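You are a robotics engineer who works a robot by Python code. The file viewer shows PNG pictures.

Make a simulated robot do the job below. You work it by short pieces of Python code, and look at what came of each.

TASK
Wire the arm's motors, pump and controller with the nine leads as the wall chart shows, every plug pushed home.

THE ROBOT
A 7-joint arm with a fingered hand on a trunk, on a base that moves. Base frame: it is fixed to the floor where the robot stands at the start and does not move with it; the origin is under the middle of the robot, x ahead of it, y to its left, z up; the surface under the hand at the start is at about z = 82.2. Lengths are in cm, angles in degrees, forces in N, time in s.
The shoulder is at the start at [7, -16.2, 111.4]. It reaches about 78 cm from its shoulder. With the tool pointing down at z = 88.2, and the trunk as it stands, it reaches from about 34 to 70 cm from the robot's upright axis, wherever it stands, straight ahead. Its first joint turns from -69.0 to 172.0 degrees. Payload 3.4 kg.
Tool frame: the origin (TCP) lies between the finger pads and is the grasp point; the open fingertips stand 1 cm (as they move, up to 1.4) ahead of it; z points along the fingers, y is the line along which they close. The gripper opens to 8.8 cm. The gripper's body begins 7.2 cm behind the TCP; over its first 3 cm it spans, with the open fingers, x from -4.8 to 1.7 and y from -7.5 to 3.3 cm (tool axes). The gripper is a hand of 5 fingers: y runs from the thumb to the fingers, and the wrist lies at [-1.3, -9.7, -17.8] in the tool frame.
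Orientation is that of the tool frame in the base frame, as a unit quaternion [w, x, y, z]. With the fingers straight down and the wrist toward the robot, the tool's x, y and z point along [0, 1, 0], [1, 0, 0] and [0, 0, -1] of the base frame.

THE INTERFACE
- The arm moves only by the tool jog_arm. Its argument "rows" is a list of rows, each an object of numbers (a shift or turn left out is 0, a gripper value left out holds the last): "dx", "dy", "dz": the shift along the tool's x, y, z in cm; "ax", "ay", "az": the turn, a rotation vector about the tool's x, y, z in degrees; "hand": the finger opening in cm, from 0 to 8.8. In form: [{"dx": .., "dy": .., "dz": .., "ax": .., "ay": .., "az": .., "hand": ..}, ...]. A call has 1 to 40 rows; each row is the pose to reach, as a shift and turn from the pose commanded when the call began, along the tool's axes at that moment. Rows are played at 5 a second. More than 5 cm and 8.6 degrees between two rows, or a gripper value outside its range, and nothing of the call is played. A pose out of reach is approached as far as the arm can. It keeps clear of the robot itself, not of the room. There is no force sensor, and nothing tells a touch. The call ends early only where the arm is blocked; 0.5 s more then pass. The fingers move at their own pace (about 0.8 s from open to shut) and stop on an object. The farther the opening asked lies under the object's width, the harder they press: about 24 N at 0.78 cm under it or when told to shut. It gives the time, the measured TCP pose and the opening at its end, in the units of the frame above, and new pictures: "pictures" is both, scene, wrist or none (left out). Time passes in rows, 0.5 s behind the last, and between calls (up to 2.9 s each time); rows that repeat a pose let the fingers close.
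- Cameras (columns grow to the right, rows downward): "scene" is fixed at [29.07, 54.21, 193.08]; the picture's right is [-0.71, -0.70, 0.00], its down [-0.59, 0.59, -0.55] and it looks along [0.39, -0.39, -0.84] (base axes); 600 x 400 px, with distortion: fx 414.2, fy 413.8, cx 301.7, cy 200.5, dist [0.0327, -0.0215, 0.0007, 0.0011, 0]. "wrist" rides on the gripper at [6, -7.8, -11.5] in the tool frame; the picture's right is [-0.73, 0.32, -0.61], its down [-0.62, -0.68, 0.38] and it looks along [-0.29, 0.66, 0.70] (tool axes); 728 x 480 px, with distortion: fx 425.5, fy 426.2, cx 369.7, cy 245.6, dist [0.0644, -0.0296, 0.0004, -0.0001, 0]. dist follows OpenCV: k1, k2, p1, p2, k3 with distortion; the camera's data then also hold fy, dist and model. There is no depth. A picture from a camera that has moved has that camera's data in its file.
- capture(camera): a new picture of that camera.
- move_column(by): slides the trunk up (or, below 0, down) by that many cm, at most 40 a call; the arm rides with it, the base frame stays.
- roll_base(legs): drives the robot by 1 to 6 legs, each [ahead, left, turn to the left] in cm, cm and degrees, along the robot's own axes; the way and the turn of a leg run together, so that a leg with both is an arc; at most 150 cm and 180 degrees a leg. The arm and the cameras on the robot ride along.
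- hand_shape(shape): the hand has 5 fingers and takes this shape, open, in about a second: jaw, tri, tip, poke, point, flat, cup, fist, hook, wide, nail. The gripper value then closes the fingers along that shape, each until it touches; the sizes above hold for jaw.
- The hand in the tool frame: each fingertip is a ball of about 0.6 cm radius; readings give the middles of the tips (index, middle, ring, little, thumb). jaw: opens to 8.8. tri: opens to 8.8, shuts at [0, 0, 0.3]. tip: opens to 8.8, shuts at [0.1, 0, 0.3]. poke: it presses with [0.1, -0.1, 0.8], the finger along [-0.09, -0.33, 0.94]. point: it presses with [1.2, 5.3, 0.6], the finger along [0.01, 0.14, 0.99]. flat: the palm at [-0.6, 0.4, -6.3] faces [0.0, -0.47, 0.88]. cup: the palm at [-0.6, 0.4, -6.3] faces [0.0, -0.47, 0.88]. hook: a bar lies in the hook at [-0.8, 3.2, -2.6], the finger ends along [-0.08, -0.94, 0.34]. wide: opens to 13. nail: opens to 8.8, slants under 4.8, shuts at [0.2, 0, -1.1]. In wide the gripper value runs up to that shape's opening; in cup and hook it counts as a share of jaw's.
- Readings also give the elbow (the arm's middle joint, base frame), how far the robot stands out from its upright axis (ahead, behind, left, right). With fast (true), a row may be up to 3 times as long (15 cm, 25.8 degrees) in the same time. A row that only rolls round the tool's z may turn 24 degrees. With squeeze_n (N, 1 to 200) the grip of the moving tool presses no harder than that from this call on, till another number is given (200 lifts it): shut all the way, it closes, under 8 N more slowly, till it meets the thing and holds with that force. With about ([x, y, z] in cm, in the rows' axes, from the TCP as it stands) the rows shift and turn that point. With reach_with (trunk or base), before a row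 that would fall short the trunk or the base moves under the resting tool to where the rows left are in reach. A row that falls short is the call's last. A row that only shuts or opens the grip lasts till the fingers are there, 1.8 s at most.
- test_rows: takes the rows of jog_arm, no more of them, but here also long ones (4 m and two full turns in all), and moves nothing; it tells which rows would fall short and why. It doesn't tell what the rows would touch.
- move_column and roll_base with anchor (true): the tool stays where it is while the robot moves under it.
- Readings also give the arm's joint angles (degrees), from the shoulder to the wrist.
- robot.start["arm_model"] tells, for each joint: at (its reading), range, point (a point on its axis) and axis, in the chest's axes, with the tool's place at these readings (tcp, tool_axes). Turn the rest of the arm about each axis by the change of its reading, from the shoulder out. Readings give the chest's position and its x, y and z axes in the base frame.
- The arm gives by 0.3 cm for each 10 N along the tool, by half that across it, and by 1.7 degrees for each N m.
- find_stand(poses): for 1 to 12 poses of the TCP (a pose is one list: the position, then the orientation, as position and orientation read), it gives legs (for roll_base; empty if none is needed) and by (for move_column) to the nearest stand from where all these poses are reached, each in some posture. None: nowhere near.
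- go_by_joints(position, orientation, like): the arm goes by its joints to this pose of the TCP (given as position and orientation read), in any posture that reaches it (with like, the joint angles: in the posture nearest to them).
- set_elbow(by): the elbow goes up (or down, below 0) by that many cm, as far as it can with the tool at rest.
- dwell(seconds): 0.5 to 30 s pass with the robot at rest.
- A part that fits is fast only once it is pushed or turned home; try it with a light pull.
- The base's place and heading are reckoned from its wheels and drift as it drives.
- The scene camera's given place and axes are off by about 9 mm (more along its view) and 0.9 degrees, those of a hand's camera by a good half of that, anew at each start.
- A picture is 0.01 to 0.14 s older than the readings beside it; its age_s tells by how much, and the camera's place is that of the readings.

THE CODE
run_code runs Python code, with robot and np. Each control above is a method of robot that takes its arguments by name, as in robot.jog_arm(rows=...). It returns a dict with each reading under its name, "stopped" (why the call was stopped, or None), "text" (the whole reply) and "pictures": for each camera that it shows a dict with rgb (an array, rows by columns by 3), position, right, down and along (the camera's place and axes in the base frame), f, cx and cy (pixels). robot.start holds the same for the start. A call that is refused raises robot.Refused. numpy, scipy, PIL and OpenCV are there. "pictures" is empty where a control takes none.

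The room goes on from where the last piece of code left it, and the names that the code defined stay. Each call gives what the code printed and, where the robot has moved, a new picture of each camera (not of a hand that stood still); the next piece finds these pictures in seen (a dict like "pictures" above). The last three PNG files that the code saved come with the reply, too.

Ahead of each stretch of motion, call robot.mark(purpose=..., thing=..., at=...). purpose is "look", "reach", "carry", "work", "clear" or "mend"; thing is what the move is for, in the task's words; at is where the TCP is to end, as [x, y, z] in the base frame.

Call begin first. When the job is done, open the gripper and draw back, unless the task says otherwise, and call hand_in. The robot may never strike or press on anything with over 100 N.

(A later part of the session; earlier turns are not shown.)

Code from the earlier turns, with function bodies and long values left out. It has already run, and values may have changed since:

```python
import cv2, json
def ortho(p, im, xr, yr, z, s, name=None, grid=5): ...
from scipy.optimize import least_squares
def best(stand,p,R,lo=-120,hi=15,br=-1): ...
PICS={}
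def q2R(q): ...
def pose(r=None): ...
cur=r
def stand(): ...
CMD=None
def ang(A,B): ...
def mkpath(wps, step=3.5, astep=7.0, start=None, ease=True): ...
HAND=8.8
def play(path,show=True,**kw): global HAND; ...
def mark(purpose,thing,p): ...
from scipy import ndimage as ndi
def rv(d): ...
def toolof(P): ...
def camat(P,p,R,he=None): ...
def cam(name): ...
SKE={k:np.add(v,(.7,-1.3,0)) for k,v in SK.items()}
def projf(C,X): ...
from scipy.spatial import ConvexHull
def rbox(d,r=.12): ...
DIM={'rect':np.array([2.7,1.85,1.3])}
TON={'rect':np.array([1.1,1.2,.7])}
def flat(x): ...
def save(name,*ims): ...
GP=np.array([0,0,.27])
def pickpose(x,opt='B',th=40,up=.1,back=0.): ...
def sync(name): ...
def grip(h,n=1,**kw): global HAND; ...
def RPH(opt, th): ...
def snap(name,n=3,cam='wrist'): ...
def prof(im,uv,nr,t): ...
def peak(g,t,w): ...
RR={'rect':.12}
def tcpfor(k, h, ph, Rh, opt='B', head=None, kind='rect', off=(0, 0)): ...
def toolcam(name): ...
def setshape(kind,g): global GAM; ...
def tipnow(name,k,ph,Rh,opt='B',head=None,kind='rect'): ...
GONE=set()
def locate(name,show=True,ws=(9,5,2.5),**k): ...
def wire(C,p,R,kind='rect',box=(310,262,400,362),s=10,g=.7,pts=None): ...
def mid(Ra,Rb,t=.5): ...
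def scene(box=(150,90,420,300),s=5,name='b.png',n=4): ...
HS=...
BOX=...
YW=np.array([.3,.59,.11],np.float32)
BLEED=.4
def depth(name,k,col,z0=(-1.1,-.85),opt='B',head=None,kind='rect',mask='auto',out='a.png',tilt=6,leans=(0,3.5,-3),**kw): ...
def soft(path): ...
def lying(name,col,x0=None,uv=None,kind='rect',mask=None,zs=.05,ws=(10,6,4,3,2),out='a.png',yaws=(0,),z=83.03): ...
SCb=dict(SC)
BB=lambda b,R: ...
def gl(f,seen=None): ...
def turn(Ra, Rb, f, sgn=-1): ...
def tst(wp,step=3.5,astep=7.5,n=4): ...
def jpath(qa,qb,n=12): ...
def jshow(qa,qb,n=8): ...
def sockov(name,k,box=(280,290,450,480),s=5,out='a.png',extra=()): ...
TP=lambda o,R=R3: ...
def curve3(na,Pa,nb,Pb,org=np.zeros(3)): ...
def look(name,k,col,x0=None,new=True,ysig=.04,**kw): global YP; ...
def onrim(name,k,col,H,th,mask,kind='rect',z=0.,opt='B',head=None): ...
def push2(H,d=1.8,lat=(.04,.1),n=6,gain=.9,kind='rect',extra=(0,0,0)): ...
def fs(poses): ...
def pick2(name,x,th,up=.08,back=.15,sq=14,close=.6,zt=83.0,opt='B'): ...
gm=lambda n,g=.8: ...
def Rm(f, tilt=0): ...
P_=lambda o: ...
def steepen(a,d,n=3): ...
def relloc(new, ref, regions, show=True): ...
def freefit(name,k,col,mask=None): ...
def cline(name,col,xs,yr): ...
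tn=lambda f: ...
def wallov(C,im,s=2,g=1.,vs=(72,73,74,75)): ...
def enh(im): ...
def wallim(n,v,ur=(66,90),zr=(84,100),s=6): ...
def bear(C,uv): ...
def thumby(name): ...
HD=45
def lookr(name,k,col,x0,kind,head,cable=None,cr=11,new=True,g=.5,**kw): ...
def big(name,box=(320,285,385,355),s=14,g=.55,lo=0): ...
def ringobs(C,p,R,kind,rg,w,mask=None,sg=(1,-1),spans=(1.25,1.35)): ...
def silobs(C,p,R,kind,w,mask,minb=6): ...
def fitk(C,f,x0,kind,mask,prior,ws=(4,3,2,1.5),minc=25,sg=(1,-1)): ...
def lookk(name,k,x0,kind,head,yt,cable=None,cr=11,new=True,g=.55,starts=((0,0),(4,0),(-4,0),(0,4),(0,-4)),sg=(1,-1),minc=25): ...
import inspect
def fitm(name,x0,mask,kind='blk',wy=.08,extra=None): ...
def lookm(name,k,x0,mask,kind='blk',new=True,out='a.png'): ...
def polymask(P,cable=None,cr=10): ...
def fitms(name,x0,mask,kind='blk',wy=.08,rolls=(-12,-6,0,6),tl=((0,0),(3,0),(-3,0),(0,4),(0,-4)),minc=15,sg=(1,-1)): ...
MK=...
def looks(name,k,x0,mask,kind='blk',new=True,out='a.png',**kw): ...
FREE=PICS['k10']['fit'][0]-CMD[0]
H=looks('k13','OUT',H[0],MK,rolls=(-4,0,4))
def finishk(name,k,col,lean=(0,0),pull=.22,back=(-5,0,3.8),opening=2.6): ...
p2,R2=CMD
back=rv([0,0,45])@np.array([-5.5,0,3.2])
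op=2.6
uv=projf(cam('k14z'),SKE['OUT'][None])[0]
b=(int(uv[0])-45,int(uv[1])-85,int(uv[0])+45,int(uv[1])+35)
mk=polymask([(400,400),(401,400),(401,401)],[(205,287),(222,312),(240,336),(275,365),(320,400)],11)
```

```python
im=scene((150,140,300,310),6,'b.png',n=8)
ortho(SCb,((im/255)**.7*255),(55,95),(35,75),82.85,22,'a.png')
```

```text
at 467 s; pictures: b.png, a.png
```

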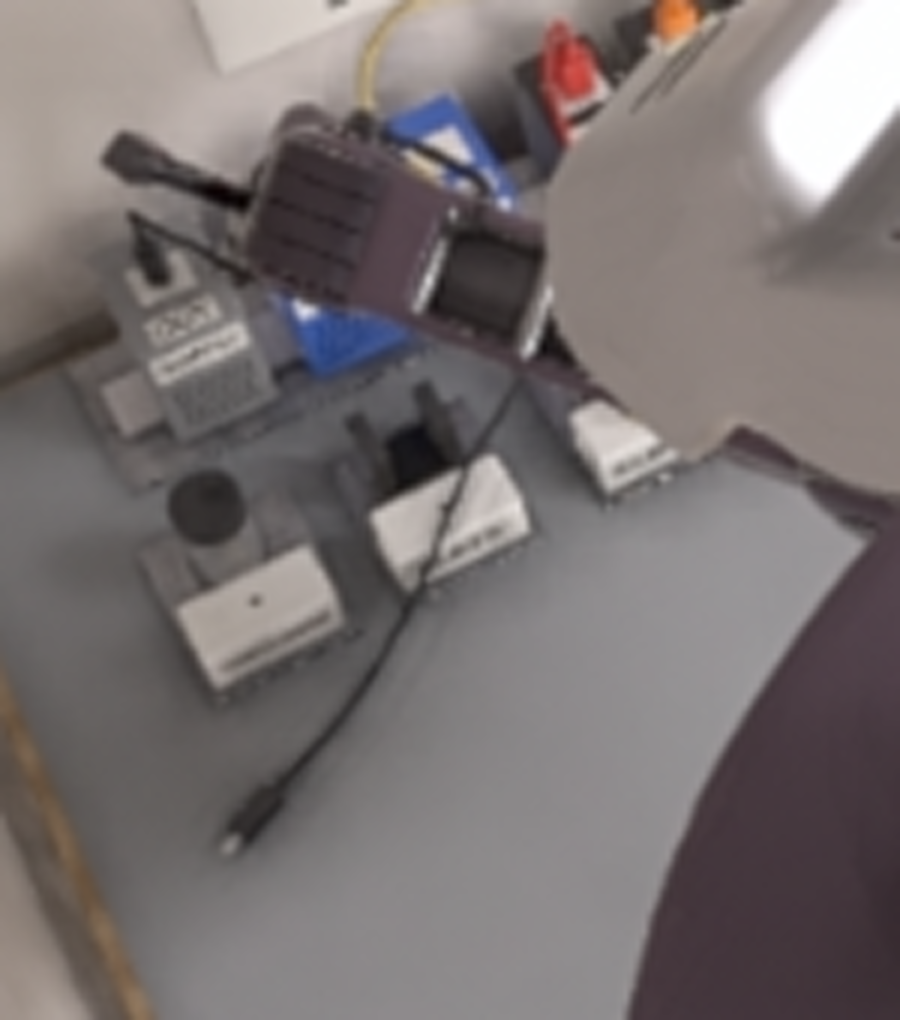

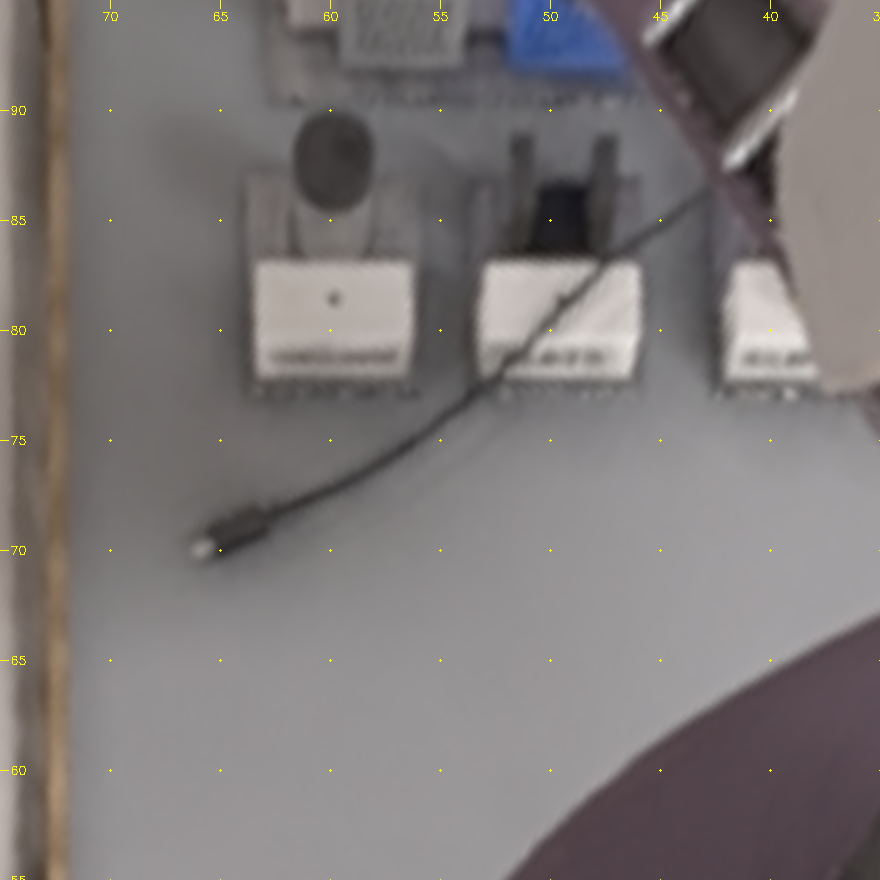

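```python
print(stand())
print([(j['range']) for j in robot.start['arm_model']['joints']] if 'joints' in robot.start['arm_model'] else robot.start['arm_model'])
xp=np.array([71.9,63.0,82.85,115.])
s0=stand()
for th in (15,25,33,41):
    p,R=pickpose(xp,'B',th,.12,.15)
    for z in (115,120,125,130,135,140,145):
        s=(s0[0],s0[1],s0[2],z);o=[best(s,p,R,lo=-170,hi=90,br=b) for b in (-1,1)]
        print(th,z,[(round(float(a[0])),None if a[1] is None else a[1].round().tolist(),a[2]) for a in o])
```

```text
(np.float64(26.7254475677958), np.float64(44.74763180662187), 28.200000000000003, np.float64(137.69))
{'at': [84.88, 75.07, -64.9, 118.49, 73.4, -81.01, 42.31], 'range': [[-66.0, 170.0], [-23.0, 147.0], [-147.0, 147.0], [2.0, 144.0], [-164.0, 164.0], [-81.0, 81.0], [-172.0, 172.0]], 'point': [[6.96, -9.27, 0.02], [6.96, -15.92, 0.04], [9.34, -24.88, -0.15], [17.48, -45.11, 0.38], [25.01, -41.64, 3.41], [37.03, -29.8, 8.95], [40.34, -29.82, 4.56]], 'axis': [[0.0, -1.0, 0.0022], [-0.0888, -0.0022, -0.996], [0.2567, -0.9663, -0.0208], [-0.3278, -0.1072, 0.9386], [0.6767, 0.6667, 0.3125], [0.5382, -0.7375, 0.408], [0.6021, -0.0023, -0.7984]], 'slides': [False, False, False, False, False, False, False], 'tcp': [46.72, -28.6, -8.83], 'tool_axes': [[-0.0009, 1.0, -0.0036], [1.0, 0.0009, 0.0003], [0.0003, -0.0036, -1.0]]}
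15 115 [(0, [94.0, 8.0, -142.0, 55.0, 160.0, -81.0, -164.0], np.float64(-140.0)), (0, [95.0, 7.0, -147.0, 55.0, -15.0, 80.0, 14.0], np.float64(-145.0))]
15 120 [(0, [87.0, 4.0, -147.0, 45.0, 164.0, -81.0, -169.0], np.float64(-145.0)), (0, [87.0, 4.0, -147.0, 45.0, -16.0, 81.0, 11.0], np.float64(-145.0))]
15 125 [(-5, [75.0, -0.0, -148.0, 26.0, 164.0, -86.0, -173.0], np.float64(-145.0)), (-5, [75.0, -0.0, -148.0, 26.0, -16.0, 86.0, 7.0], np.float64(-145.0))]
15 130 [(-99, None, None), (-99, None, None)]
15 135 [(-99, None, None), (-99, None, None)]
15 140 [(-99, None, None), (-99, None, None)]
15 145 [(-99, None, None), (-99, None, None)]
25 115 [(1, [92.0, 14.0, -138.0, 56.0, 161.0, -80.0, -171.0], np.float64(-135.0)), (2, [93.0, 12.0, -143.0, 56.0, -14.0, 79.0, 7.0], np.float64(-140.0))]
25 120 [(-1, [82.0, 12.0, -133.0, 46.0, 156.0, -82.0, -173.0], np.float64(-130.0)), (1, [85.0, 9.0, -142.0, 46.0, -15.0, 80.0, 3.0], np.float64(-140.0))]
25 125 [(-6, [74.0, 3.0, -147.0, 27.0, 170.0, -86.0, 178.0], np.float64(-145.0)), (-5, [75.0, 2.0, -152.0, 27.0, -5.0, 85.0, -4.0], np.float64(-150.0))]
25 130 [(-99, None, None), (-99, None, None)]
25 135 [(-99, None, None), (-99, None, None)]
25 140 [(-99, None, None), (-99, None, None)]
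25 145 [(-99, None, None), (-99, None, None)]
33 115 [(-2, [86.0, 20.0, -123.0, 55.0, 152.0, -83.0, -172.0], np.float64(-120.0)), (1, [92.0, 15.0, -143.0, 55.0, -9.0, 80.0, -2.0], np.float64(-140.0))]
33 120 [(-4, [76.0, 17.0, -117.0, 45.0, 146.0, -85.0, -175.0], np.float64(-115.0)), (0, [84.0, 10.0, -147.0, 45.0, -5.0, 81.0, -7.0], np.float64(-145.0))]
33 125 [(-8, [71.0, 5.0, -141.0, 22.0, 170.0, -89.0, 171.0], np.float64(-140.0)), (-8, [72.0, 4.0, -151.0, 22.0, -1.0, 89.0, -11.0], np.float64(-150.0))]
33 130 [(-99, None, None), (-99, None, None)]
33 135 [(-99, None, None), (-99, None, None)]
33 140 [(-99, None, None), (-99, None, None)]
33 145 [(-99, None, None), (-99, None, None)]
41 115 [(-3, [87.0, 20.0, -133.0, 54.0, 167.0, -82.0, 175.0], np.float64(-130.0)), (0, [90.0, 16.0, -143.0, 54.0, -4.0, 81.0, -10.0], np.float64(-140.0))]
41 120 [(-4, [78.0, 15.0, -131.0, 41.0, 165.0, -85.0, 171.0], np.float64(-130.0)), (-3, [82.0, 12.0, -146.0, 41.0, -0.0, 84.0, -15.0], np.float64(-145.0))]
41 125 [(-99, None, None), (-99, None, None)]
41 130 [(-99, None, None), (-99, None, None)]
41 135 [(-99, None, None), (-99, None, None)]
41 140 [(-99, None, None), (-99, None, None)]
41 145 [(-99, None, None), (-99, None, None)]
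at 467 s; pictures: none, as the robot has not moved
```

```python
print('pick A')
for th in (25,41,50):
    p,R=pickpose(xp,'A',th,.12,.15)
    for z in (125,131,137.7,143):
        s=(s0[0],s0[1],s0[2],z);o=[best(s,p,R,lo=-170,hi=90,br=b) for b in (-1,1)]
        print(th,z,[(round(float(a[0])),None if a[1] is None else a[1].round().astype(int).tolist(),None if a[2] is None else int(a[2])) for a in o])
print('ins A')
for th in (30,41,50):
  for hd in (-80,-60,-40,-20,0,20,45):
    p,R=tcpfor('POWER',-.5,GP+RPH('A',th)@np.array([.3,0,0]),RPH('A',th),'A',hd,'blk')
    for z in (131,137.7):
        s=(s0[0],s0[1],s0[2],z);o=[best(s,p,R,lo=-170,hi=90,br=b) for b in (-1,1)]
        print(th,hd,z,[(round(float(a[0])),None if a[1] is None else a[1].round().astype(int).tolist(),None if a[2] is None else int(a[2])) for a in o])
```

```text
pick A
25 125 [(41, [57, 42, -100, 101, 11, -40, 110], -95), (5, [14, 26, -35, 101, -159, 54, -130], -40)]
25 131 [(47, [47, 37, -94, 88, 5, -34, 108], -90), (5, [8, 15, -24, 88, -159, 46, -147], -25)]
25 137.7 [(52, [38, 29, -88, 70, -3, -23, 109], -85), (9, [9, 10, -21, 70, -155, 33, -159], -20)]
25 143 [(43, [35, 20, -88, 49, -22, -12, 127], -85), (22, [48, 16, -125, 49, 142, 21, -4], -120)]
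41 125 [(49, [45, 45, -87, 95, 5, -21, 114], -90), (25, [10, 27, -28, 95, -139, 40, -141], -40)]
41 131 [(61, [32, 38, -74, 81, 10, -13, 97], -80), (29, [14, 28, -40, 81, -134, 24, -143], -50)]
41 137.7 [(51, [27, 28, -70, 60, 81, -1, 19], -75), (52, [38, 29, -93, 60, 98, 10, 19], -95)]
41 143 [(28, [40, 14, -118, 30, -107, -25, -112], -120), (28, [40, 14, -118, 30, 73, 25, 68], -120)]
50 125 [(53, [36, 45, -76, 91, 7, -9, 111], -85), (37, [17, 37, -45, 91, -125, 21, -135], -60)]
50 131 [(60, [29, 37, -71, 75, 73, -1, 37], -80), (61, [36, 38, -84, 75, 95, 6, 23], -90)]
50 137.7 [(46, [39, 27, -101, 51, -118, -22, -114], -105), (49, [37, 27, -95, 51, 54, 20, 70], -100)]
50 143 [(-99, None, None), (-99, None, None)]
ins A
30 -80 131 [(-99, None, None), (-99, None, None)]
30 -80 137.7 [(-99, None, None), (-99, None, None)]
30 -60 131 [(26, [36, 3, -10, 52, -55, -55, 6], -10), (14, [75, 17, -133, 52, -150, 66, -120], -130)]
30 -60 137.7 [(-99, None, None), (-99, None, None)]
30 -40 131 [(37, [26, 15, -17, 69, -32, -44, -11], -25), (21, [25, -1, 9, 69, 143, 34, 146], 5)]
30 -40 137.7 [(41, [33, 19, -38, 50, -40, -40, 20], -45), (17, [36, 21, -49, 50, 145, 42, -155], -55)]
30 -20 131 [(51, [24, 29, -26, 75, -7, -30, -23], -45), (3, [36, -18, 56, 75, -161, 40, 42], 50)]
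30 -20 137.7 [(55, [37, 34, -62, 57, -36, -26, 33], -75), (20, [37, 34, -62, 57, 144, 26, -147], -75)]
30 0 131 [(69, [44, 49, -72, 71, -34, -9, 34], -90), (41, [21, 30, -14, 71, -123, 24, 82], -40)]
30 0 137.7 [(50, [49, 40, -91, 52, -91, -18, 102], -105), (50, [49, 40, -91, 52, 89, 18, -78], -105)]
30 20 131 [(27, [28, 30, -7, 55, 92, -46, -145], -35), (53, [55, 49, -89, 55, 14, 24, -12], -105)]
30 20 137.7 [(16, [57, 31, -125, 25, -124, -45, 156], -140), (23, [56, 32, -120, 25, 50, 44, -23], -135)]
30 45 131 [(-99, None, None), (-99, None, None)]
30 45 137.7 [(-99, None, None), (-99, None, None)]
41 -80 131 [(20, [53, -3, 9, 25, -70, -60, 24], 10), (18, [53, 0, -6, 25, 124, 63, -154], -5)]
41 -80 137.7 [(-99, None, None), (-99, None, None)]
41 -60 131 [(26, [35, 3, -3, 59, -42, -55, -4], -5), (16, [78, 23, -128, 59, -148, 61, -119], -125)]
41 -60 137.7 [(32, [41, 9, -28, 36, -37, -49, 23], -30), (17, [42, 10, -33, 36, 147, 50, -155], -35)]
41 -40 131 [(35, [27, 12, -6, 72, -17, -46, -27], -15), (6, [33, -12, 33, 72, 158, 36, 113], 30)]
41 -40 137.7 [(43, [32, 20, -31, 55, -21, -37, 4], -40), (13, [29, -1, 16, 55, 151, 27, 142], 10)]
41 -20 131 [(50, [60, 47, -93, 75, 0, -31, 32], -100), (-1, [24, 17, -3, 75, -165, 40, 120], -20)]
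41 -20 137.7 [(57, [50, 39, -85, 59, -14, -23, 39], -95), (5, [70, 33, -133, 59, 159, 30, -96], -135)]
41 0 131 [(67, [49, 50, -73, 69, 55, -9, -45], -90), (48, [36, 44, -47, 69, -116, 20, 109], -70)]
41 0 137.7 [(49, [38, 38, -55, 51, 107, -10, -114], -75), (49, [53, 41, -92, 51, 56, 7, -37], -105)]
41 20 131 [(40, [38, 40, -35, 53, 106, -41, -131], -60), (51, [61, 48, -92, 53, -11, 26, 20], -105)]
41 20 137.7 [(14, [43, 24, -5, 22, 89, -52, -158], -25), (20, [60, 30, -127, 22, 40, 43, -2], -140)]
41 45 131 [(-99, None, None), (-99, None, None)]
41 45 137.7 [(-99, None, None), (-99, None, None)]
50 -80 131 [(20, [47, -3, 10, 41, -57, -60, 14], 10), (19, [76, 16, -126, 41, -128, 62, -120], -125)]
50 -80 137.7 [(-99, None, None), (-99, None, None)]
50 -60 131 [(26, [35, 3, 4, 62, -33, -55, -12], 0), (19, [80, 27, -128, 62, -144, 54, -117], -125)]
50 -60 137.7 [(33, [39, 11, -20, 43, -27, -48, 13], -25), (17, [68, 20, -125, 43, -147, 45, -117], -125)]
50 -40 131 [(37, [73, 40, -110, 71, 18, -43, 47], -110), (4, [86, 32, -139, 71, -160, 38, -111], -135)]
50 -40 137.7 [(45, [60, 33, -101, 55, 10, -36, 48], -105), (0, [39, -11, 50, 55, 164, 29, 100], 45)]
50 -20 131 [(55, [59, 47, -86, 72, 23, -26, 11], -95), (13, [36, 39, -40, 72, -151, 36, 153], -60)]
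50 -20 137.7 [(54, [55, 39, -91, 56, 9, -16, 27], -100), (14, [31, 27, -27, 56, -150, 27, 134], -45)]
50 0 131 [(63, [57, 49, -82, 65, 93, -14, -72], -95), (63, [57, 49, -82, 65, -87, 14, 108], -95)]
50 0 137.7 [(45, [47, 39, -68, 47, 117, -16, -109], -85), (45, [58, 40, -99, 47, -1, 10, 31], -110)]
50 20 131 [(40, [52, 43, -62, 46, 123, -41, -128], -80), (44, [67, 45, -101, 46, -16, 33, 35], -110)]
50 20 137.7 [(-99, None, None), (-99, None, None)]
50 45 131 [(-99, None, None), (-99, None, None)]
50 45 137.7 [(-99, None, None), (-99, None, None)]
at 467 s; pictures: none, as the robot has not moved
```

```python
print(HS);print(BOX)
BOX['outplug']=type(BOX['drives'])(((96,97.5),(54.5,56.2),(91,97))) if False else None
del BOX['outplug']
for th in (25,30,35,41):
    p,R=pickpose(xp,'A',th,.12,.15);print(th,sorted([(round(float((p+R@np.array(x))[2]-r-82.3),2),n) for n,x,r in HS])[:5])
print(cur['fingertips'])
```

```text
[('cam', (6.4, -8.5, -12.3), 2.1), ('wrist', (-1.3, -9.7, -17.8), 4.6), ('cuff', (-1.3, -6.3, -13.2), 3.8), ('heel', (-2.8, -3, -9.5), 2.2), ('heel2', (-3.6, 1.8, -7.5), 1.4), ('lit', (-3.9, 3, -4.2), 0.9), ('ring', (-2.5, 3, -3.4), 0.9), ('mid', (-1, 3, -2.8), 0.9), ('idx', (0.6, 3.2, -3), 1.0), ('imcp', (0.8, 2.2, -7), 1.4), ('thb', (0.2, -3.2, -5), 1.9), ('thb2', (0, -2.4, -2.2), 1.0)]
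{'table': ((41.5, -200, 70), (101, 72, 82.3)), 'wall': ((102.0, -300, 0), (130, 300, 300)), 'lwall': ((0, 73.0, 0), (130, 100, 300)), 'boxes': ((77.8, -11, 80), (82.3, 62.5, 85.7)), 'motors': ((82.5, -9.8, 80), (88, 61, 88.6)), 'drives': ((91.8, 0, 80), (100, 58.2, 91.3)), 'rail': ((75, -40, 80), (80, -13, 89)), 'comb': ((65, -46, 80), (73, -22, 88)), 'tray': ((46, -41, 80), (59, -22, 88)), 'sample': ((78.5, -83, 80), (88.5, -50, 86.5)), 'sample2': ((80.5, -80, 80), (86.5, -53, 95))}
25 [(1.91, 'thb2'), (2.04, 'ring'), (2.13, 'mid'), (2.17, 'lit'), (2.89, 'idx')]
30 [(1.69, 'lit'), (1.7, 'ring'), (1.81, 'thb2'), (1.93, 'mid'), (2.8, 'idx')]
35 [(1.19, 'lit'), (1.34, 'ring'), (1.69, 'thb2'), (1.71, 'mid'), (2.69, 'idx')]
41 [(0.58, 'lit'), (0.9, 'ring'), (1.43, 'mid'), (1.53, 'thb2'), (2.53, 'idx')]
[[0.04, 2.03, 0.32], [-0.71, -0.32, -4.05], [-2.13, -0.59, -4.58], [-3.1, -0.73, -5.21], [-0.05, -2.04, 0.26]]
at 467 s; pictures: none, as the robot has not moved
```

```python
sync('k14z');TH=38;OPT='A'
p,R=pickpose(xp,'A',TH,.12,.15);pc,Rc=CMD
wp=[(pc+[-1.5,-1,4.5],mid(Rc,R,.08),2.6),(np.array([82,55,100.]),mid(Rc,R,.5),2.6),(p+[0,0,8],R,2.6),(p+[0,0,3.5],R,2.6)]
tst(wp+[(p,R)])
# what the wrist camera will see
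C=camat(PICS['k14z'],p+[0,0,3.5],R);print(projf(C,np.array([xp[:3],SKE['VACUUM'],SKE['GATE']])))
```

```text
sim: 14 rows worst 0.0 0.0 min margin 10.9 max step 9.0 end [ 25.  28. -65.  63.  36.  -6.  59.] -70
clear: {'table': (0.9, 'lit', 13), 'boxes': (-0.2, 'lit', 13)}
every row is in reach
  best margins [20, 23, 29, 36, 45, 58, 56]
   [ 24.  20. -15.  83.  -5. -68.  99.] -28
   [ 16.  33. -24.  99.  10. -61.  92.] -44
   [ 15.  35. -42.  99.  17. -40.  78.] -54
   [ 23.  30. -60.  71.  32. -12.  61.] -66
[[352.16 377.55]
 [582.01 270.83]
 [894.42 452.99]]
at 467 s; pictures: scene, wrist
```

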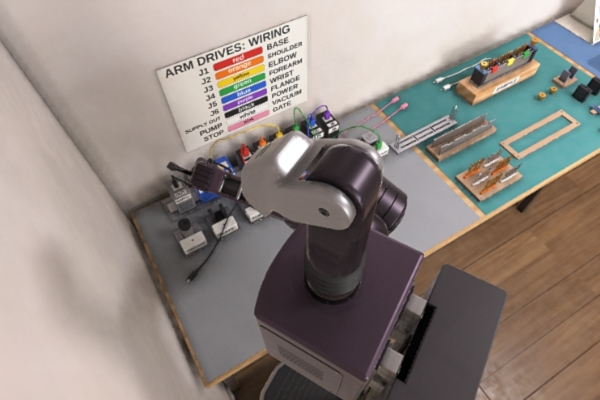

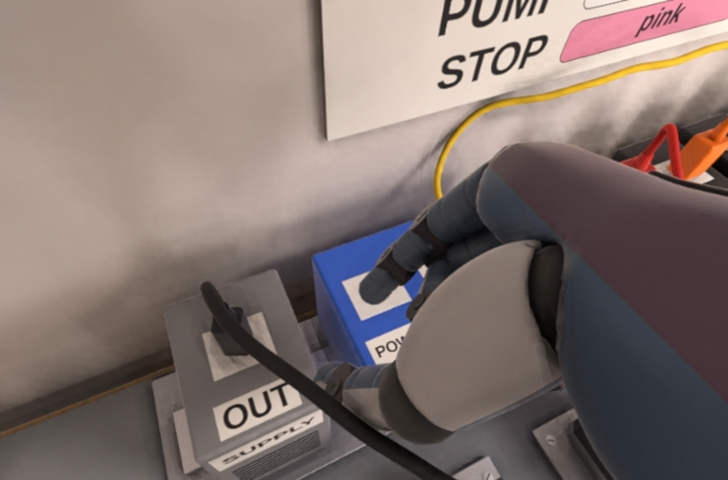

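```python
ph_=p+[0,0,4]-2*R[:,1]
wp=[(pc+[-1.5,-1,4.5],mid(Rc,R,.1),2.6),(np.array([82,55,100.]),mid(Rc,R,.58),2.6),(ph_+[.5,-.5,4],R,2.6),(ph_,R,2.6)]
mark('reach','second black lead plug',p)
play(soft(mkpath(wp,3.5,7)))
snap('l1',n=6);locate('l1');save('a.png',big('l1',(280,250,460,420),s=6))
```

```text
t 470.8 p [70.08 61.75 86.87] w 2.71 q [13.3, 28.7, -45.5, 79.7, 35.0, -20.5, 47.5] stop None
  err [-0.14 -0.12 -0.31] [-0.27 -0.07 -0.05]
Traceback (most recent call last):
  File "code51", line 40, in locate
    for w in ws: sceneobs(name,w);BA2([name],fix=True,fs=max(.4,w/5),show=show and w==ws[-1],**k)
                 ~~~~~~~~^^^^^^^^
  File "code70", line 6, in sceneobs
    C=cam(name);X=mpts(G,MD);M=Rz(G[4]);v=C['position']-X;dist=np.linalg.norm(v,axis=1);vl=v@M/dist[:,None]
  File "code24", line 14, in cam
    P=PICS[name];p,R=P.get('fit') or toolof(P);return camat(P,p,R)
                                     ~~~~~~^^^
  File "code24", line 9, in toolof
    R2=Rc(P)@CR.T;R=Rot.from_matrix([P['tR'],R2]).mean().as_matrix();p2=P['position']-R@CT
       ~~^^^
TypeError: 'numpy.ndarray' object is not callable
at 471 s; pictures: scene, wrist
```

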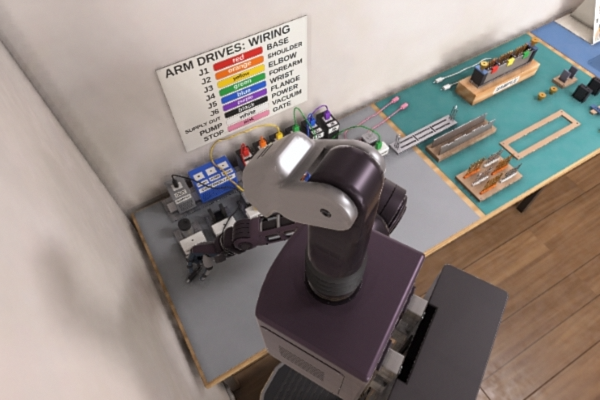

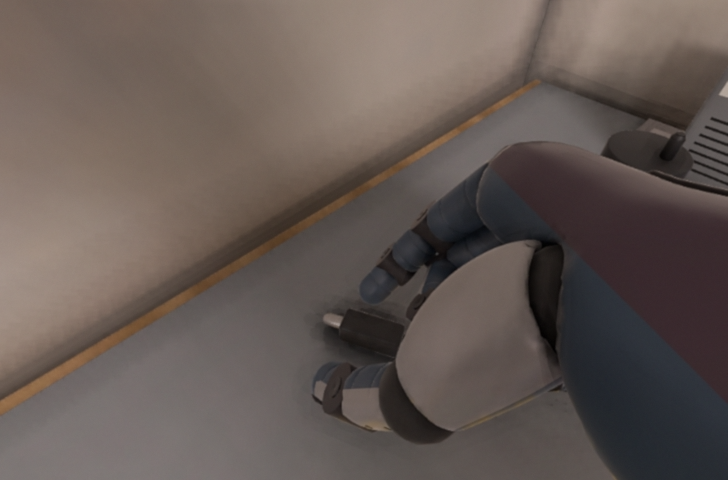

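```python
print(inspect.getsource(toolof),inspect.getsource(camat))
Rc=lambda P:np.stack([P['right'],P['down'],P['along']],1)
print(toolof(PICS['k14z'])[0],PICS['k14z']['tp'],ang(toolof(PICS['k14z'])[1],PICS['k14z']['tR']))
import types
FUN={k:v for k,v in globals().items() if isinstance(v,types.FunctionType)}
def gl(f):
    s=set(f.__code__.co_names)
    for c in f.__code__.co_consts:
        if isinstance(c,types.CodeType): s|=set(c.co_names)
    return s
USED=sorted(n for n in set().union(*[gl(f) for f in FUN.values() if f.__globals__ is globals()]) if n in globals() and len(n)<=4);print(USED)
save('a.png',big('l1',(300,280,420,390),s=8))
```

```text
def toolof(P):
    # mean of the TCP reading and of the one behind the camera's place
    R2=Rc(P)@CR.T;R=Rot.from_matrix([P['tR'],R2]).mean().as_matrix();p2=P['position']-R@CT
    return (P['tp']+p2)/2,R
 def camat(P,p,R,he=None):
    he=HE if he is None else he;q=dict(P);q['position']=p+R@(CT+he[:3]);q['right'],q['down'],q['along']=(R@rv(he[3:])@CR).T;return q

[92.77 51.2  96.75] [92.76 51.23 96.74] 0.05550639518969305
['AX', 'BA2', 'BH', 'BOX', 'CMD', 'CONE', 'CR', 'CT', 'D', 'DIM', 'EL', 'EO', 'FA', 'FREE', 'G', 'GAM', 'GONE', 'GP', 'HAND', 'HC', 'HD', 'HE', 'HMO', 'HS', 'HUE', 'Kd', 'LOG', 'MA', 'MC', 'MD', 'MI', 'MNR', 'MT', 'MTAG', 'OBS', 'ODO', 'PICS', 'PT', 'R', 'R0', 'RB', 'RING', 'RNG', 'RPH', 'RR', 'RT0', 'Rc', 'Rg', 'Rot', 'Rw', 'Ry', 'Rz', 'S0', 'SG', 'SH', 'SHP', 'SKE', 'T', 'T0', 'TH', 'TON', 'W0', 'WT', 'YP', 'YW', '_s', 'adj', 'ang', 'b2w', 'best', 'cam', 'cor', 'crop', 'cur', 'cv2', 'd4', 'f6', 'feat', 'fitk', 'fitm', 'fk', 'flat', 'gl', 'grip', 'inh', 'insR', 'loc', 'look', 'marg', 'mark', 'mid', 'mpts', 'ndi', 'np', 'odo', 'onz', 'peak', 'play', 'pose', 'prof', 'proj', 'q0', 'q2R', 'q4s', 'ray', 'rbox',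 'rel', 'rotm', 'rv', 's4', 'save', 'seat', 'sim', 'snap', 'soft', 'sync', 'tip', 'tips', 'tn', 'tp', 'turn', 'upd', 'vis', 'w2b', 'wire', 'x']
at 471 s; pictures: a.png
```

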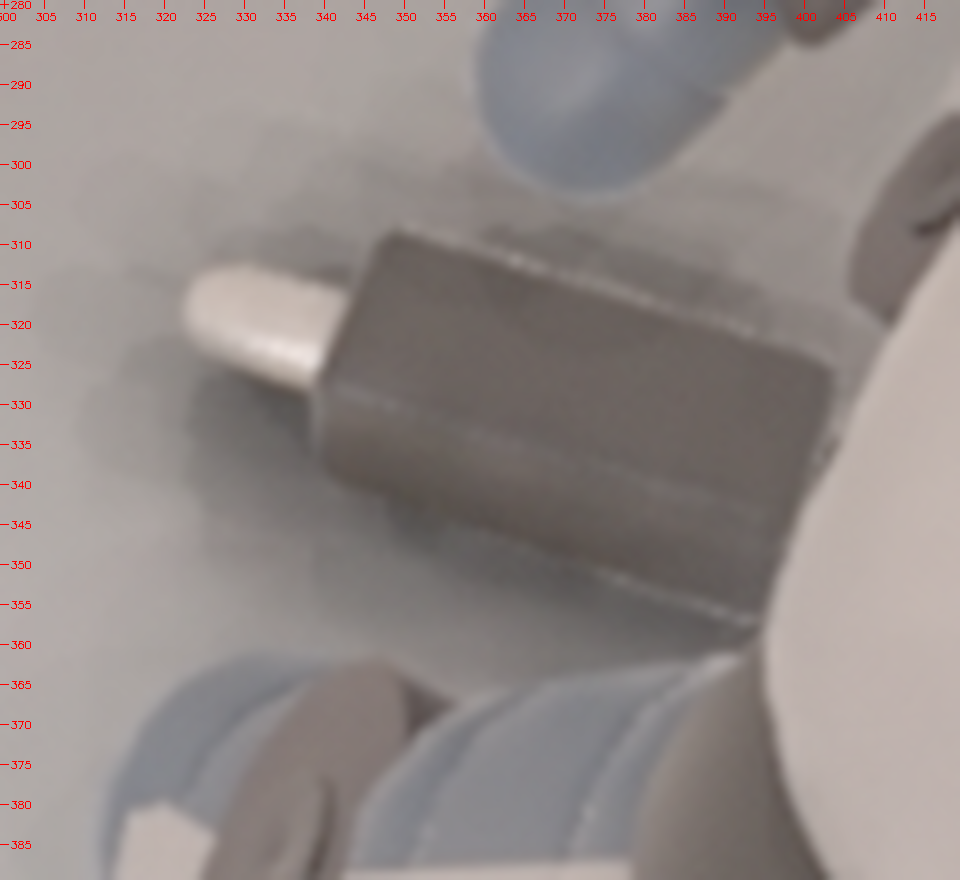

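```python
mk=polymask([(393,362),(396,345),(403,331),(410,318),(430,290),(460,290),(460,400),(310,400),(310,360)])
xl=lying('l1','black',x0=[115],uv=(371,333),kind='blk',mask=mk,z=82.87,zs=.3,yaws=(-8,0,8),out=None)
C=cam('l1')
def pinpts(kind):
    L=DIM[kind][0]/2;l,r=TON[kind][0],TON[kind][1]/2;a=np.linspace(0,2*np.pi,24,endpoint=False);P=[np.stack([L+0*a,r*np.cos(a),r*np.sin(a)],1)]
    for b in np.linspace(0,np.pi/2,7): P.append(np.stack([L+l-r+r*np.sin(b)+0*a,r*np.cos(b)*np.cos(a),r*np.cos(b)*np.sin(a)],1))
    return np.concatenate(P)
def wire2(C,p,R,kind,box,s=8,g=.55,pts=None):
    o=wire(C,p,R,kind,box=box,s=s,g=g,pts=pts);uv=projf(C,pinpts(kind)@R.T+p);h=ConvexHull(uv).vertices
    cv2.polylines(o,[(((uv[h]-box[:2]+.5)*s-.5)*16).round().astype(np.int32)],True,(255,0,255),1,cv2.LINE_AA,4);return o
save('a.png',wire2(C,*flat(xl),'blk',(300,280,420,390)))
```

```text
l1 black [ 72.31  63.1   82.52 115.4 ] (105, 0.197) [0.02 0.03 0.05 0.24] [(115, (104, 0.189)), (115, (104, 0.189)), (115, (105, 0.197))]
at 471 s; pictures: a.png
```

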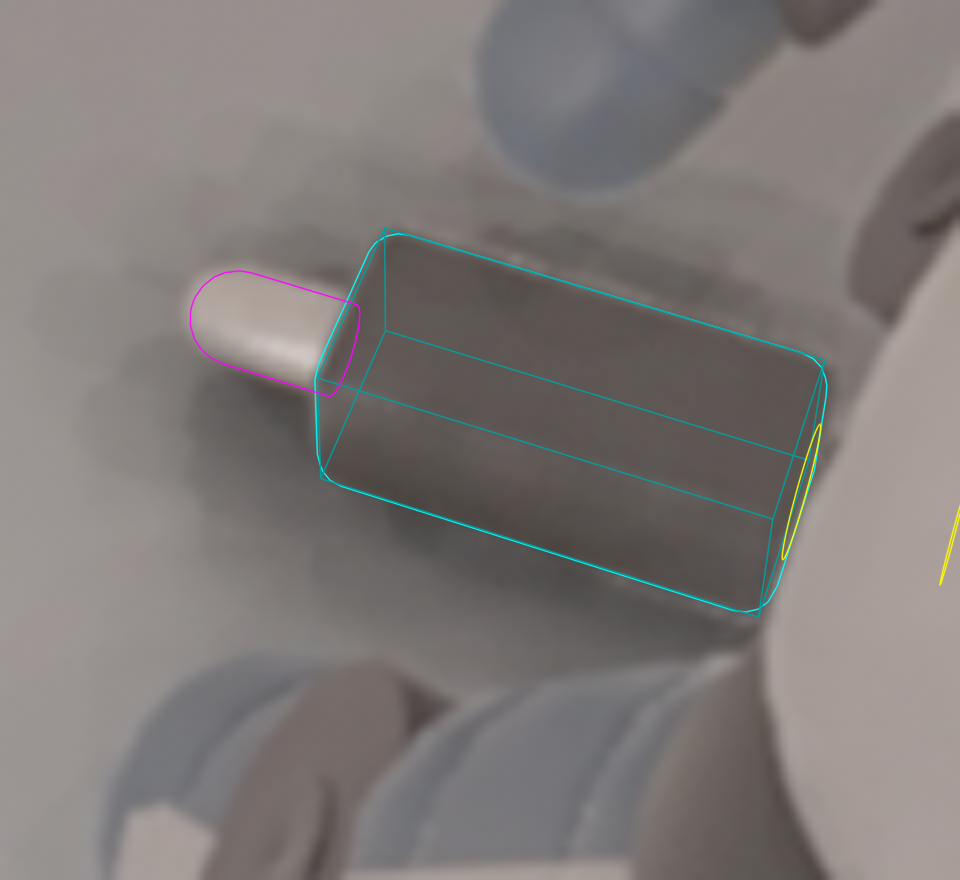

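```python
sync('l1');C=cam('l1');d=xl[:3]-C['position'];xq=xl.copy();xq[:3]+=d*(82.8-xl[2])/d[2];print(xq)
p,R=pickpose(xq,'A',TH,.1,.3)
mark('reach','second black lead plug',p)
play(soft(mkpath([(p+[0,0,1.9]-.25*R[:,1],R),(p+[0,0,.7],R),(p,R)],1.6,6)))
snap('l2',n=6)
mk=polymask([(393,362),(396,345),(403,331),(410,318),(430,290),(460,290),(460,400),(310,400),(310,360)])
x2=lying('l2','black',x0=xl,kind='blk',mask=mk,z=82.87,zs=.3,out=None);save('a.png',wire2(cam('l2'),*flat(x2),'blk',(290,270,420,390)))
P=PICS['l2'];pp,RR_=toolof(P);pf,Rf=flat(x2);print([Rf.T@(pp+RR_@t-pf) for t in P['tips'][[0,4]]])
```

```text
[ 72.18  62.99  82.8  115.4 ]
t 472.2 p [72.22 62.58 83.22] w 2.72 q [25.0, 27.1, -63.3, 61.7, 52.6, -6.3, 40.9] stop None
  err [-0.16  0.01  0.11] [ 0.19 -0.05  0.19]
l2 black [ 72.16  62.88  83.05 115.96] (117, 0.474) [0.01 0.01 0.03 0.22] [(116, (117, 0.474))]
[array([-0.1 , -2.05, -0.04]), array([-0.09,  2.03, -0.06])]
at 472 s; pictures: scene, wrist, a.png
```

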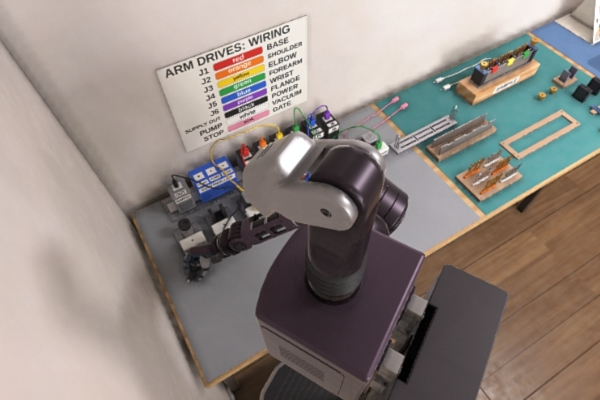

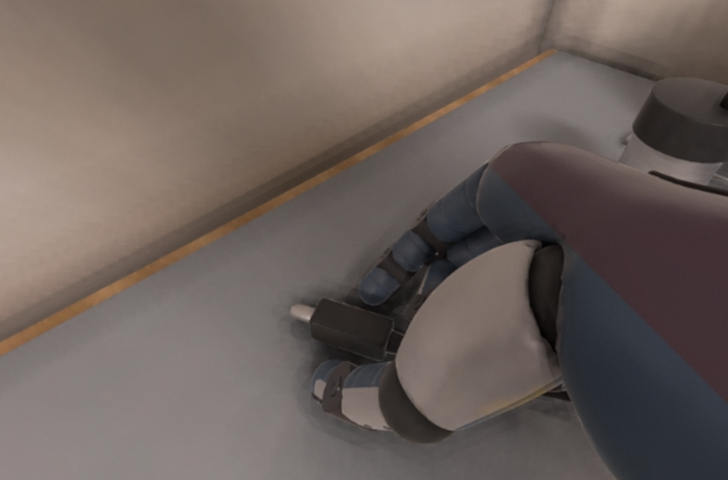

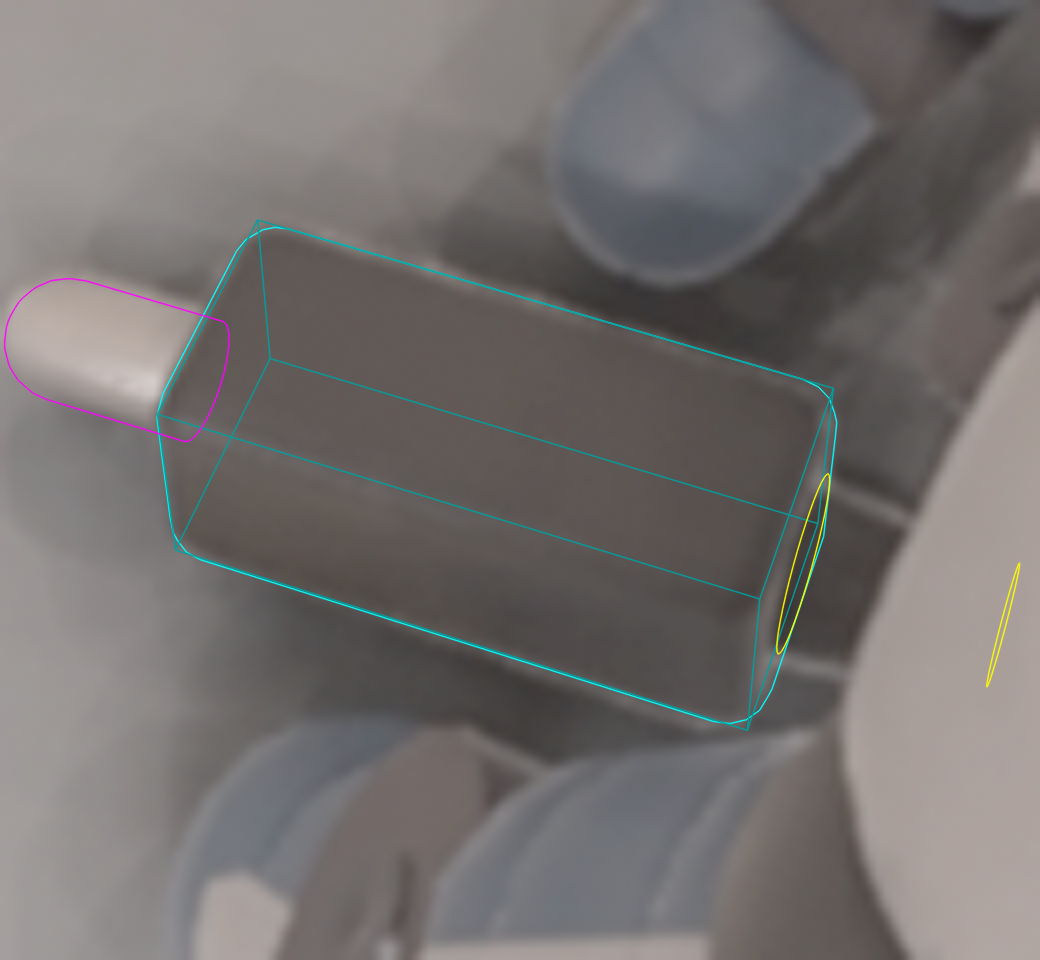

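```python
grip(.4,squeeze_n=13);print(pose()[0]-CMD[0])
snap('l2g',n=8);save('a.png',big('l2g',(280,270,410,380),s=8))
```

```text
t 473.0 p [72.2  62.54 83.28] w 1.3 q [25.2, 27.2, -63.5, 61.7, 52.8, -6.3, 41.0] stop None
  tips [-0.09, 1.24, 0.44] [0.09, -1.57, 0.32]
[-0.18 -0.03  0.17]
at 473 s; pictures: scene, wrist, a.png
```

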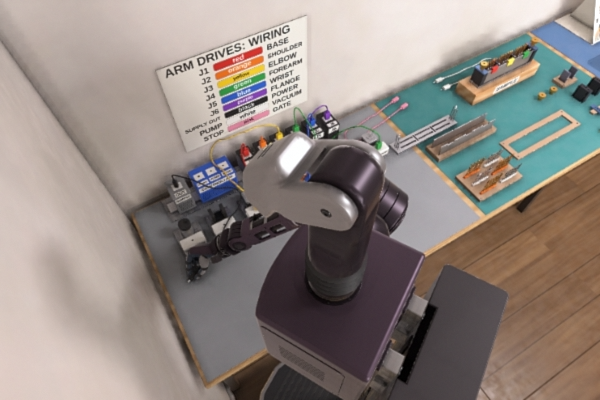

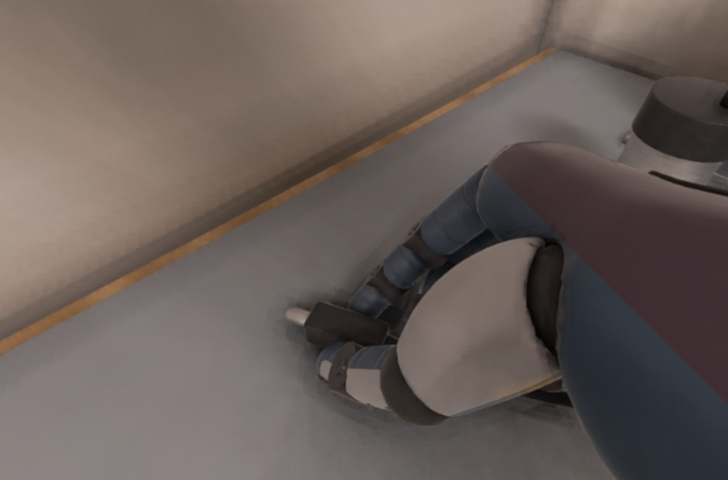

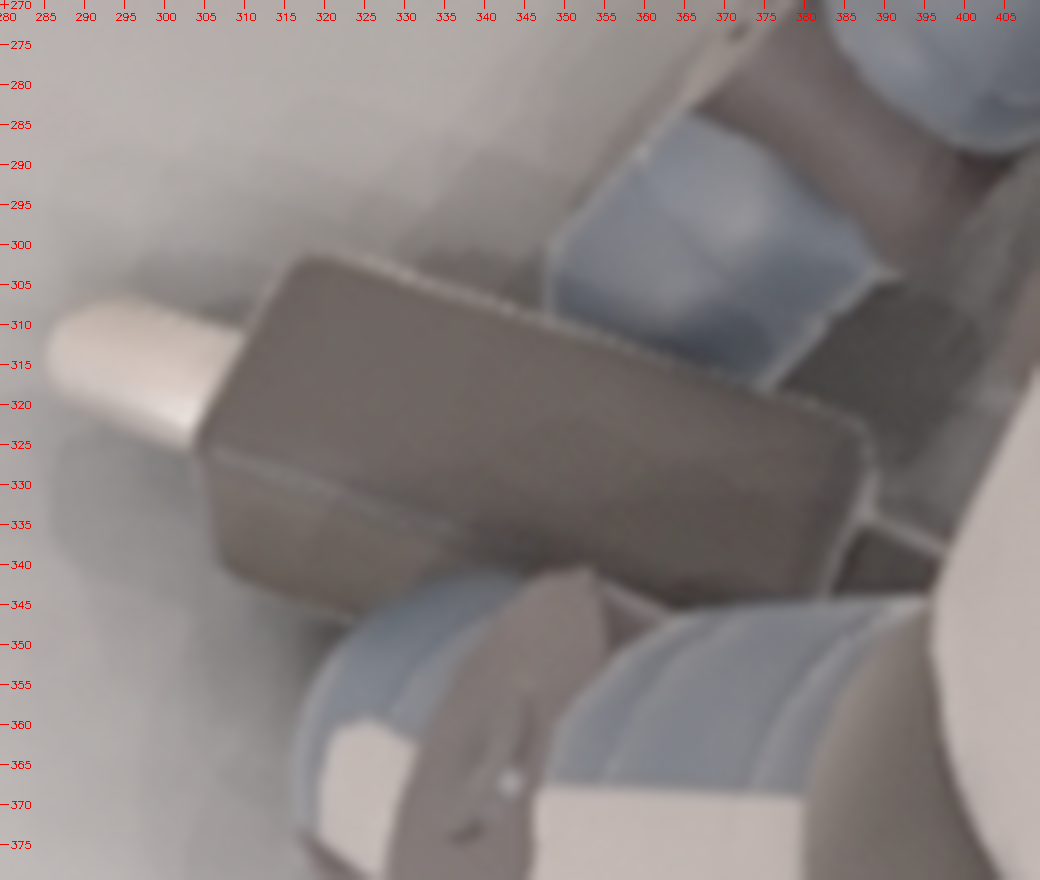

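```python
scene((150,140,300,310),6,'b.png',n=8)
def pinobs(C,p,R,kind,w,mask):
    # outline of the metal pin
    P=pinpts(kind);uv=projf(C,P@R.T+p);h=ConvexHull(uv).vertices;Q=[]
    for a,b in zip(h,np.roll(h,-1)):
        n=max(1,int(np.linalg.norm(uv[a]-uv[b])/1.8));d=uv[b]-uv[a];nr=np.array([d[1],-d[0]])/np.linalg.norm(d)
        Q+=[(P[a]+(P[b]-P[a])*t,nr) for t in (np.arange(n)+.5)/n]
    P=np.array([q[0] for q in Q]);nr=np.array([q[1] for q in Q]);uv=projf(C,P@R.T+p);nr*=np.sign((nr*(uv-uv.mean(0))).sum(1))[:,None]
    B=projf(C,rbox(DIM[kind],RR[kind])@R.T+p);B=B[ConvexHull(B).vertices].astype(np.float32);ok=np.array([cv2.pointPolygonTest(B,(float(a),float(b)),True)<-2.5 for a,b in uv])
    t=np.arange(-w-4,w+4.01,.25);rgb=C['rgb'].astype(np.float32);pr=prof(rgb,uv,nr,t);Y=pr@YW;gf=lambda a:ndi.gaussian_filter1d(a,2.5,axis=1,order=1)*4
    g=np.sqrt(gf(Y)**2+.3*(gf(pr-Y[...,None])**2).sum(2));off,b=peak(g,t,w);e=uv+nr*off[:,None];ok&=(abs(off)<w-.2)&(b>4)
    s=prof(rgb,e,nr,np.array([-2.,2.]))@YW;e=e+nr*(BLEED*np.clip((s[:,1]-s[:,0])/150,-1,1))[:,None]
    q=e.round().astype(int);ok&=~mask[q[:,1].clip(0,479),q[:,0].clip(0,727)]
    return P[ok],nr[ok],e[ok]
def fitA(C,f,x0,kind,mask,prior,ws=(5,3,2,1.5),minb=5):
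    x=np.array(x0,float)
    for w in ws:
        p,R=f(x);P,n,e,c=silobs(C,p,R,kind,w,mask,minb);P2,n2,e2=pinobs(C,p,R,kind,w,mask)
        A=np.concatenate([P,P2]);N=np.concatenate([n,n2]);E=np.concatenate([e,e2]);fs=max(.5,w/3)
        def res(z):
            p,R=f(z);r=((projf(C,A@R.T+p)-E)*N).sum(1);res.raw=r;return np.r_[np.sign(r)*fs*np.sqrt(np.log1p((r/fs)**2))*.7,prior(z)]
        so=least_squares(res,x,x_scale=[.1]*3+[2]*(len(x)-3));x=so.x
    res(x);return x,(len(P),len(P2),round(float(np.median(abs(res.raw))),2)),E,np.sqrt(np.diag(np.linalg.inv(so.jac.T@so.jac)))*.5
MA_=polymask([(312,372),(318,352),(326,344),(336,338),(354,338),(366,343),(394,341),(398,330),(412,295),(460,250),(460,420),(312,420)])
def lookA(name,k,x0,kind='blk',mask=None,new=True,pin0=None,starts=((0,0),(6,0),(-6,0),(0,5),(0,-5)),out='a.png',wy=.08,box=(280,275,410,375)):
    if new: snap(name,n=6);locate(name)
    setshape(kind,0);Rq=RPH('A',TH);f=lambda x:(GP+Rq@x[:3],Rq@rv(x[3:6]));T=PICS[name]['tips'];mp=(T[0]+T[4])/2;C=toolcam(name);c=[];mask=MA_ if mask is None else mask
    pin=lambda x:f(x)[1].T@(mp-f(x)[0])
    pr=lambda x:[pin(x)[1]/wy*.5,x[3]/15,x[5]/10,x[4]/30]+([] if pin0 is None else [(pin(x)[2]-pin0[2])/.12*.5])
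    for a,b in starts:
        x=np.array(x0,float);x[4]+=a;x[5]+=b;c.append(fitA(C,f,x,kind,mask,pr))
    x,qq,E,sd=max(c,key=lambda a:(a[1][0]+a[1][1])/(.3+a[1][2]));ph,Rh=f(x);print(name,'inhand',x,qq,'sd',sd,'pinch',pin(x),'tips',T[0],T[4])
    t=tipnow(name,k,ph,Rh,'A',HD,kind);p,R=PICS[name].get('fit') or toolof(PICS[name]);print('  tcp',p,'tcp-cmd',p-CMD[0],'plug',p+R@ph)
    if out: save(out,wire2(C,ph,Rh,kind,box,pts=E))
    return (x,ph,Rh)+t
HD=-20
H=lookA('l2g','POWER',[.25,0,-.1,0,0,0],new=False)
```

```text
l2g inhand [ 0.29  0.15 -0.05  4.53  1.25 -1.45] (69, 34, 0.3) sd [0.03 0.05 0.08 2.3  0.88 0.65] pinch [-0.22  0.01 -0.04] tips [-0.09  1.24  0.44] [ 0.09 -1.57  0.32]
  tip-socket [-25.67  16.63  -8.27] tilt [ 59.42  69.29 -39.51]
  tcp [72.25 62.53 83.29] tcp-cmd [-0.13 -0.04  0.18] plug [71.92 62.88 83.02]
at 473 s; pictures: b.png, a.png
```

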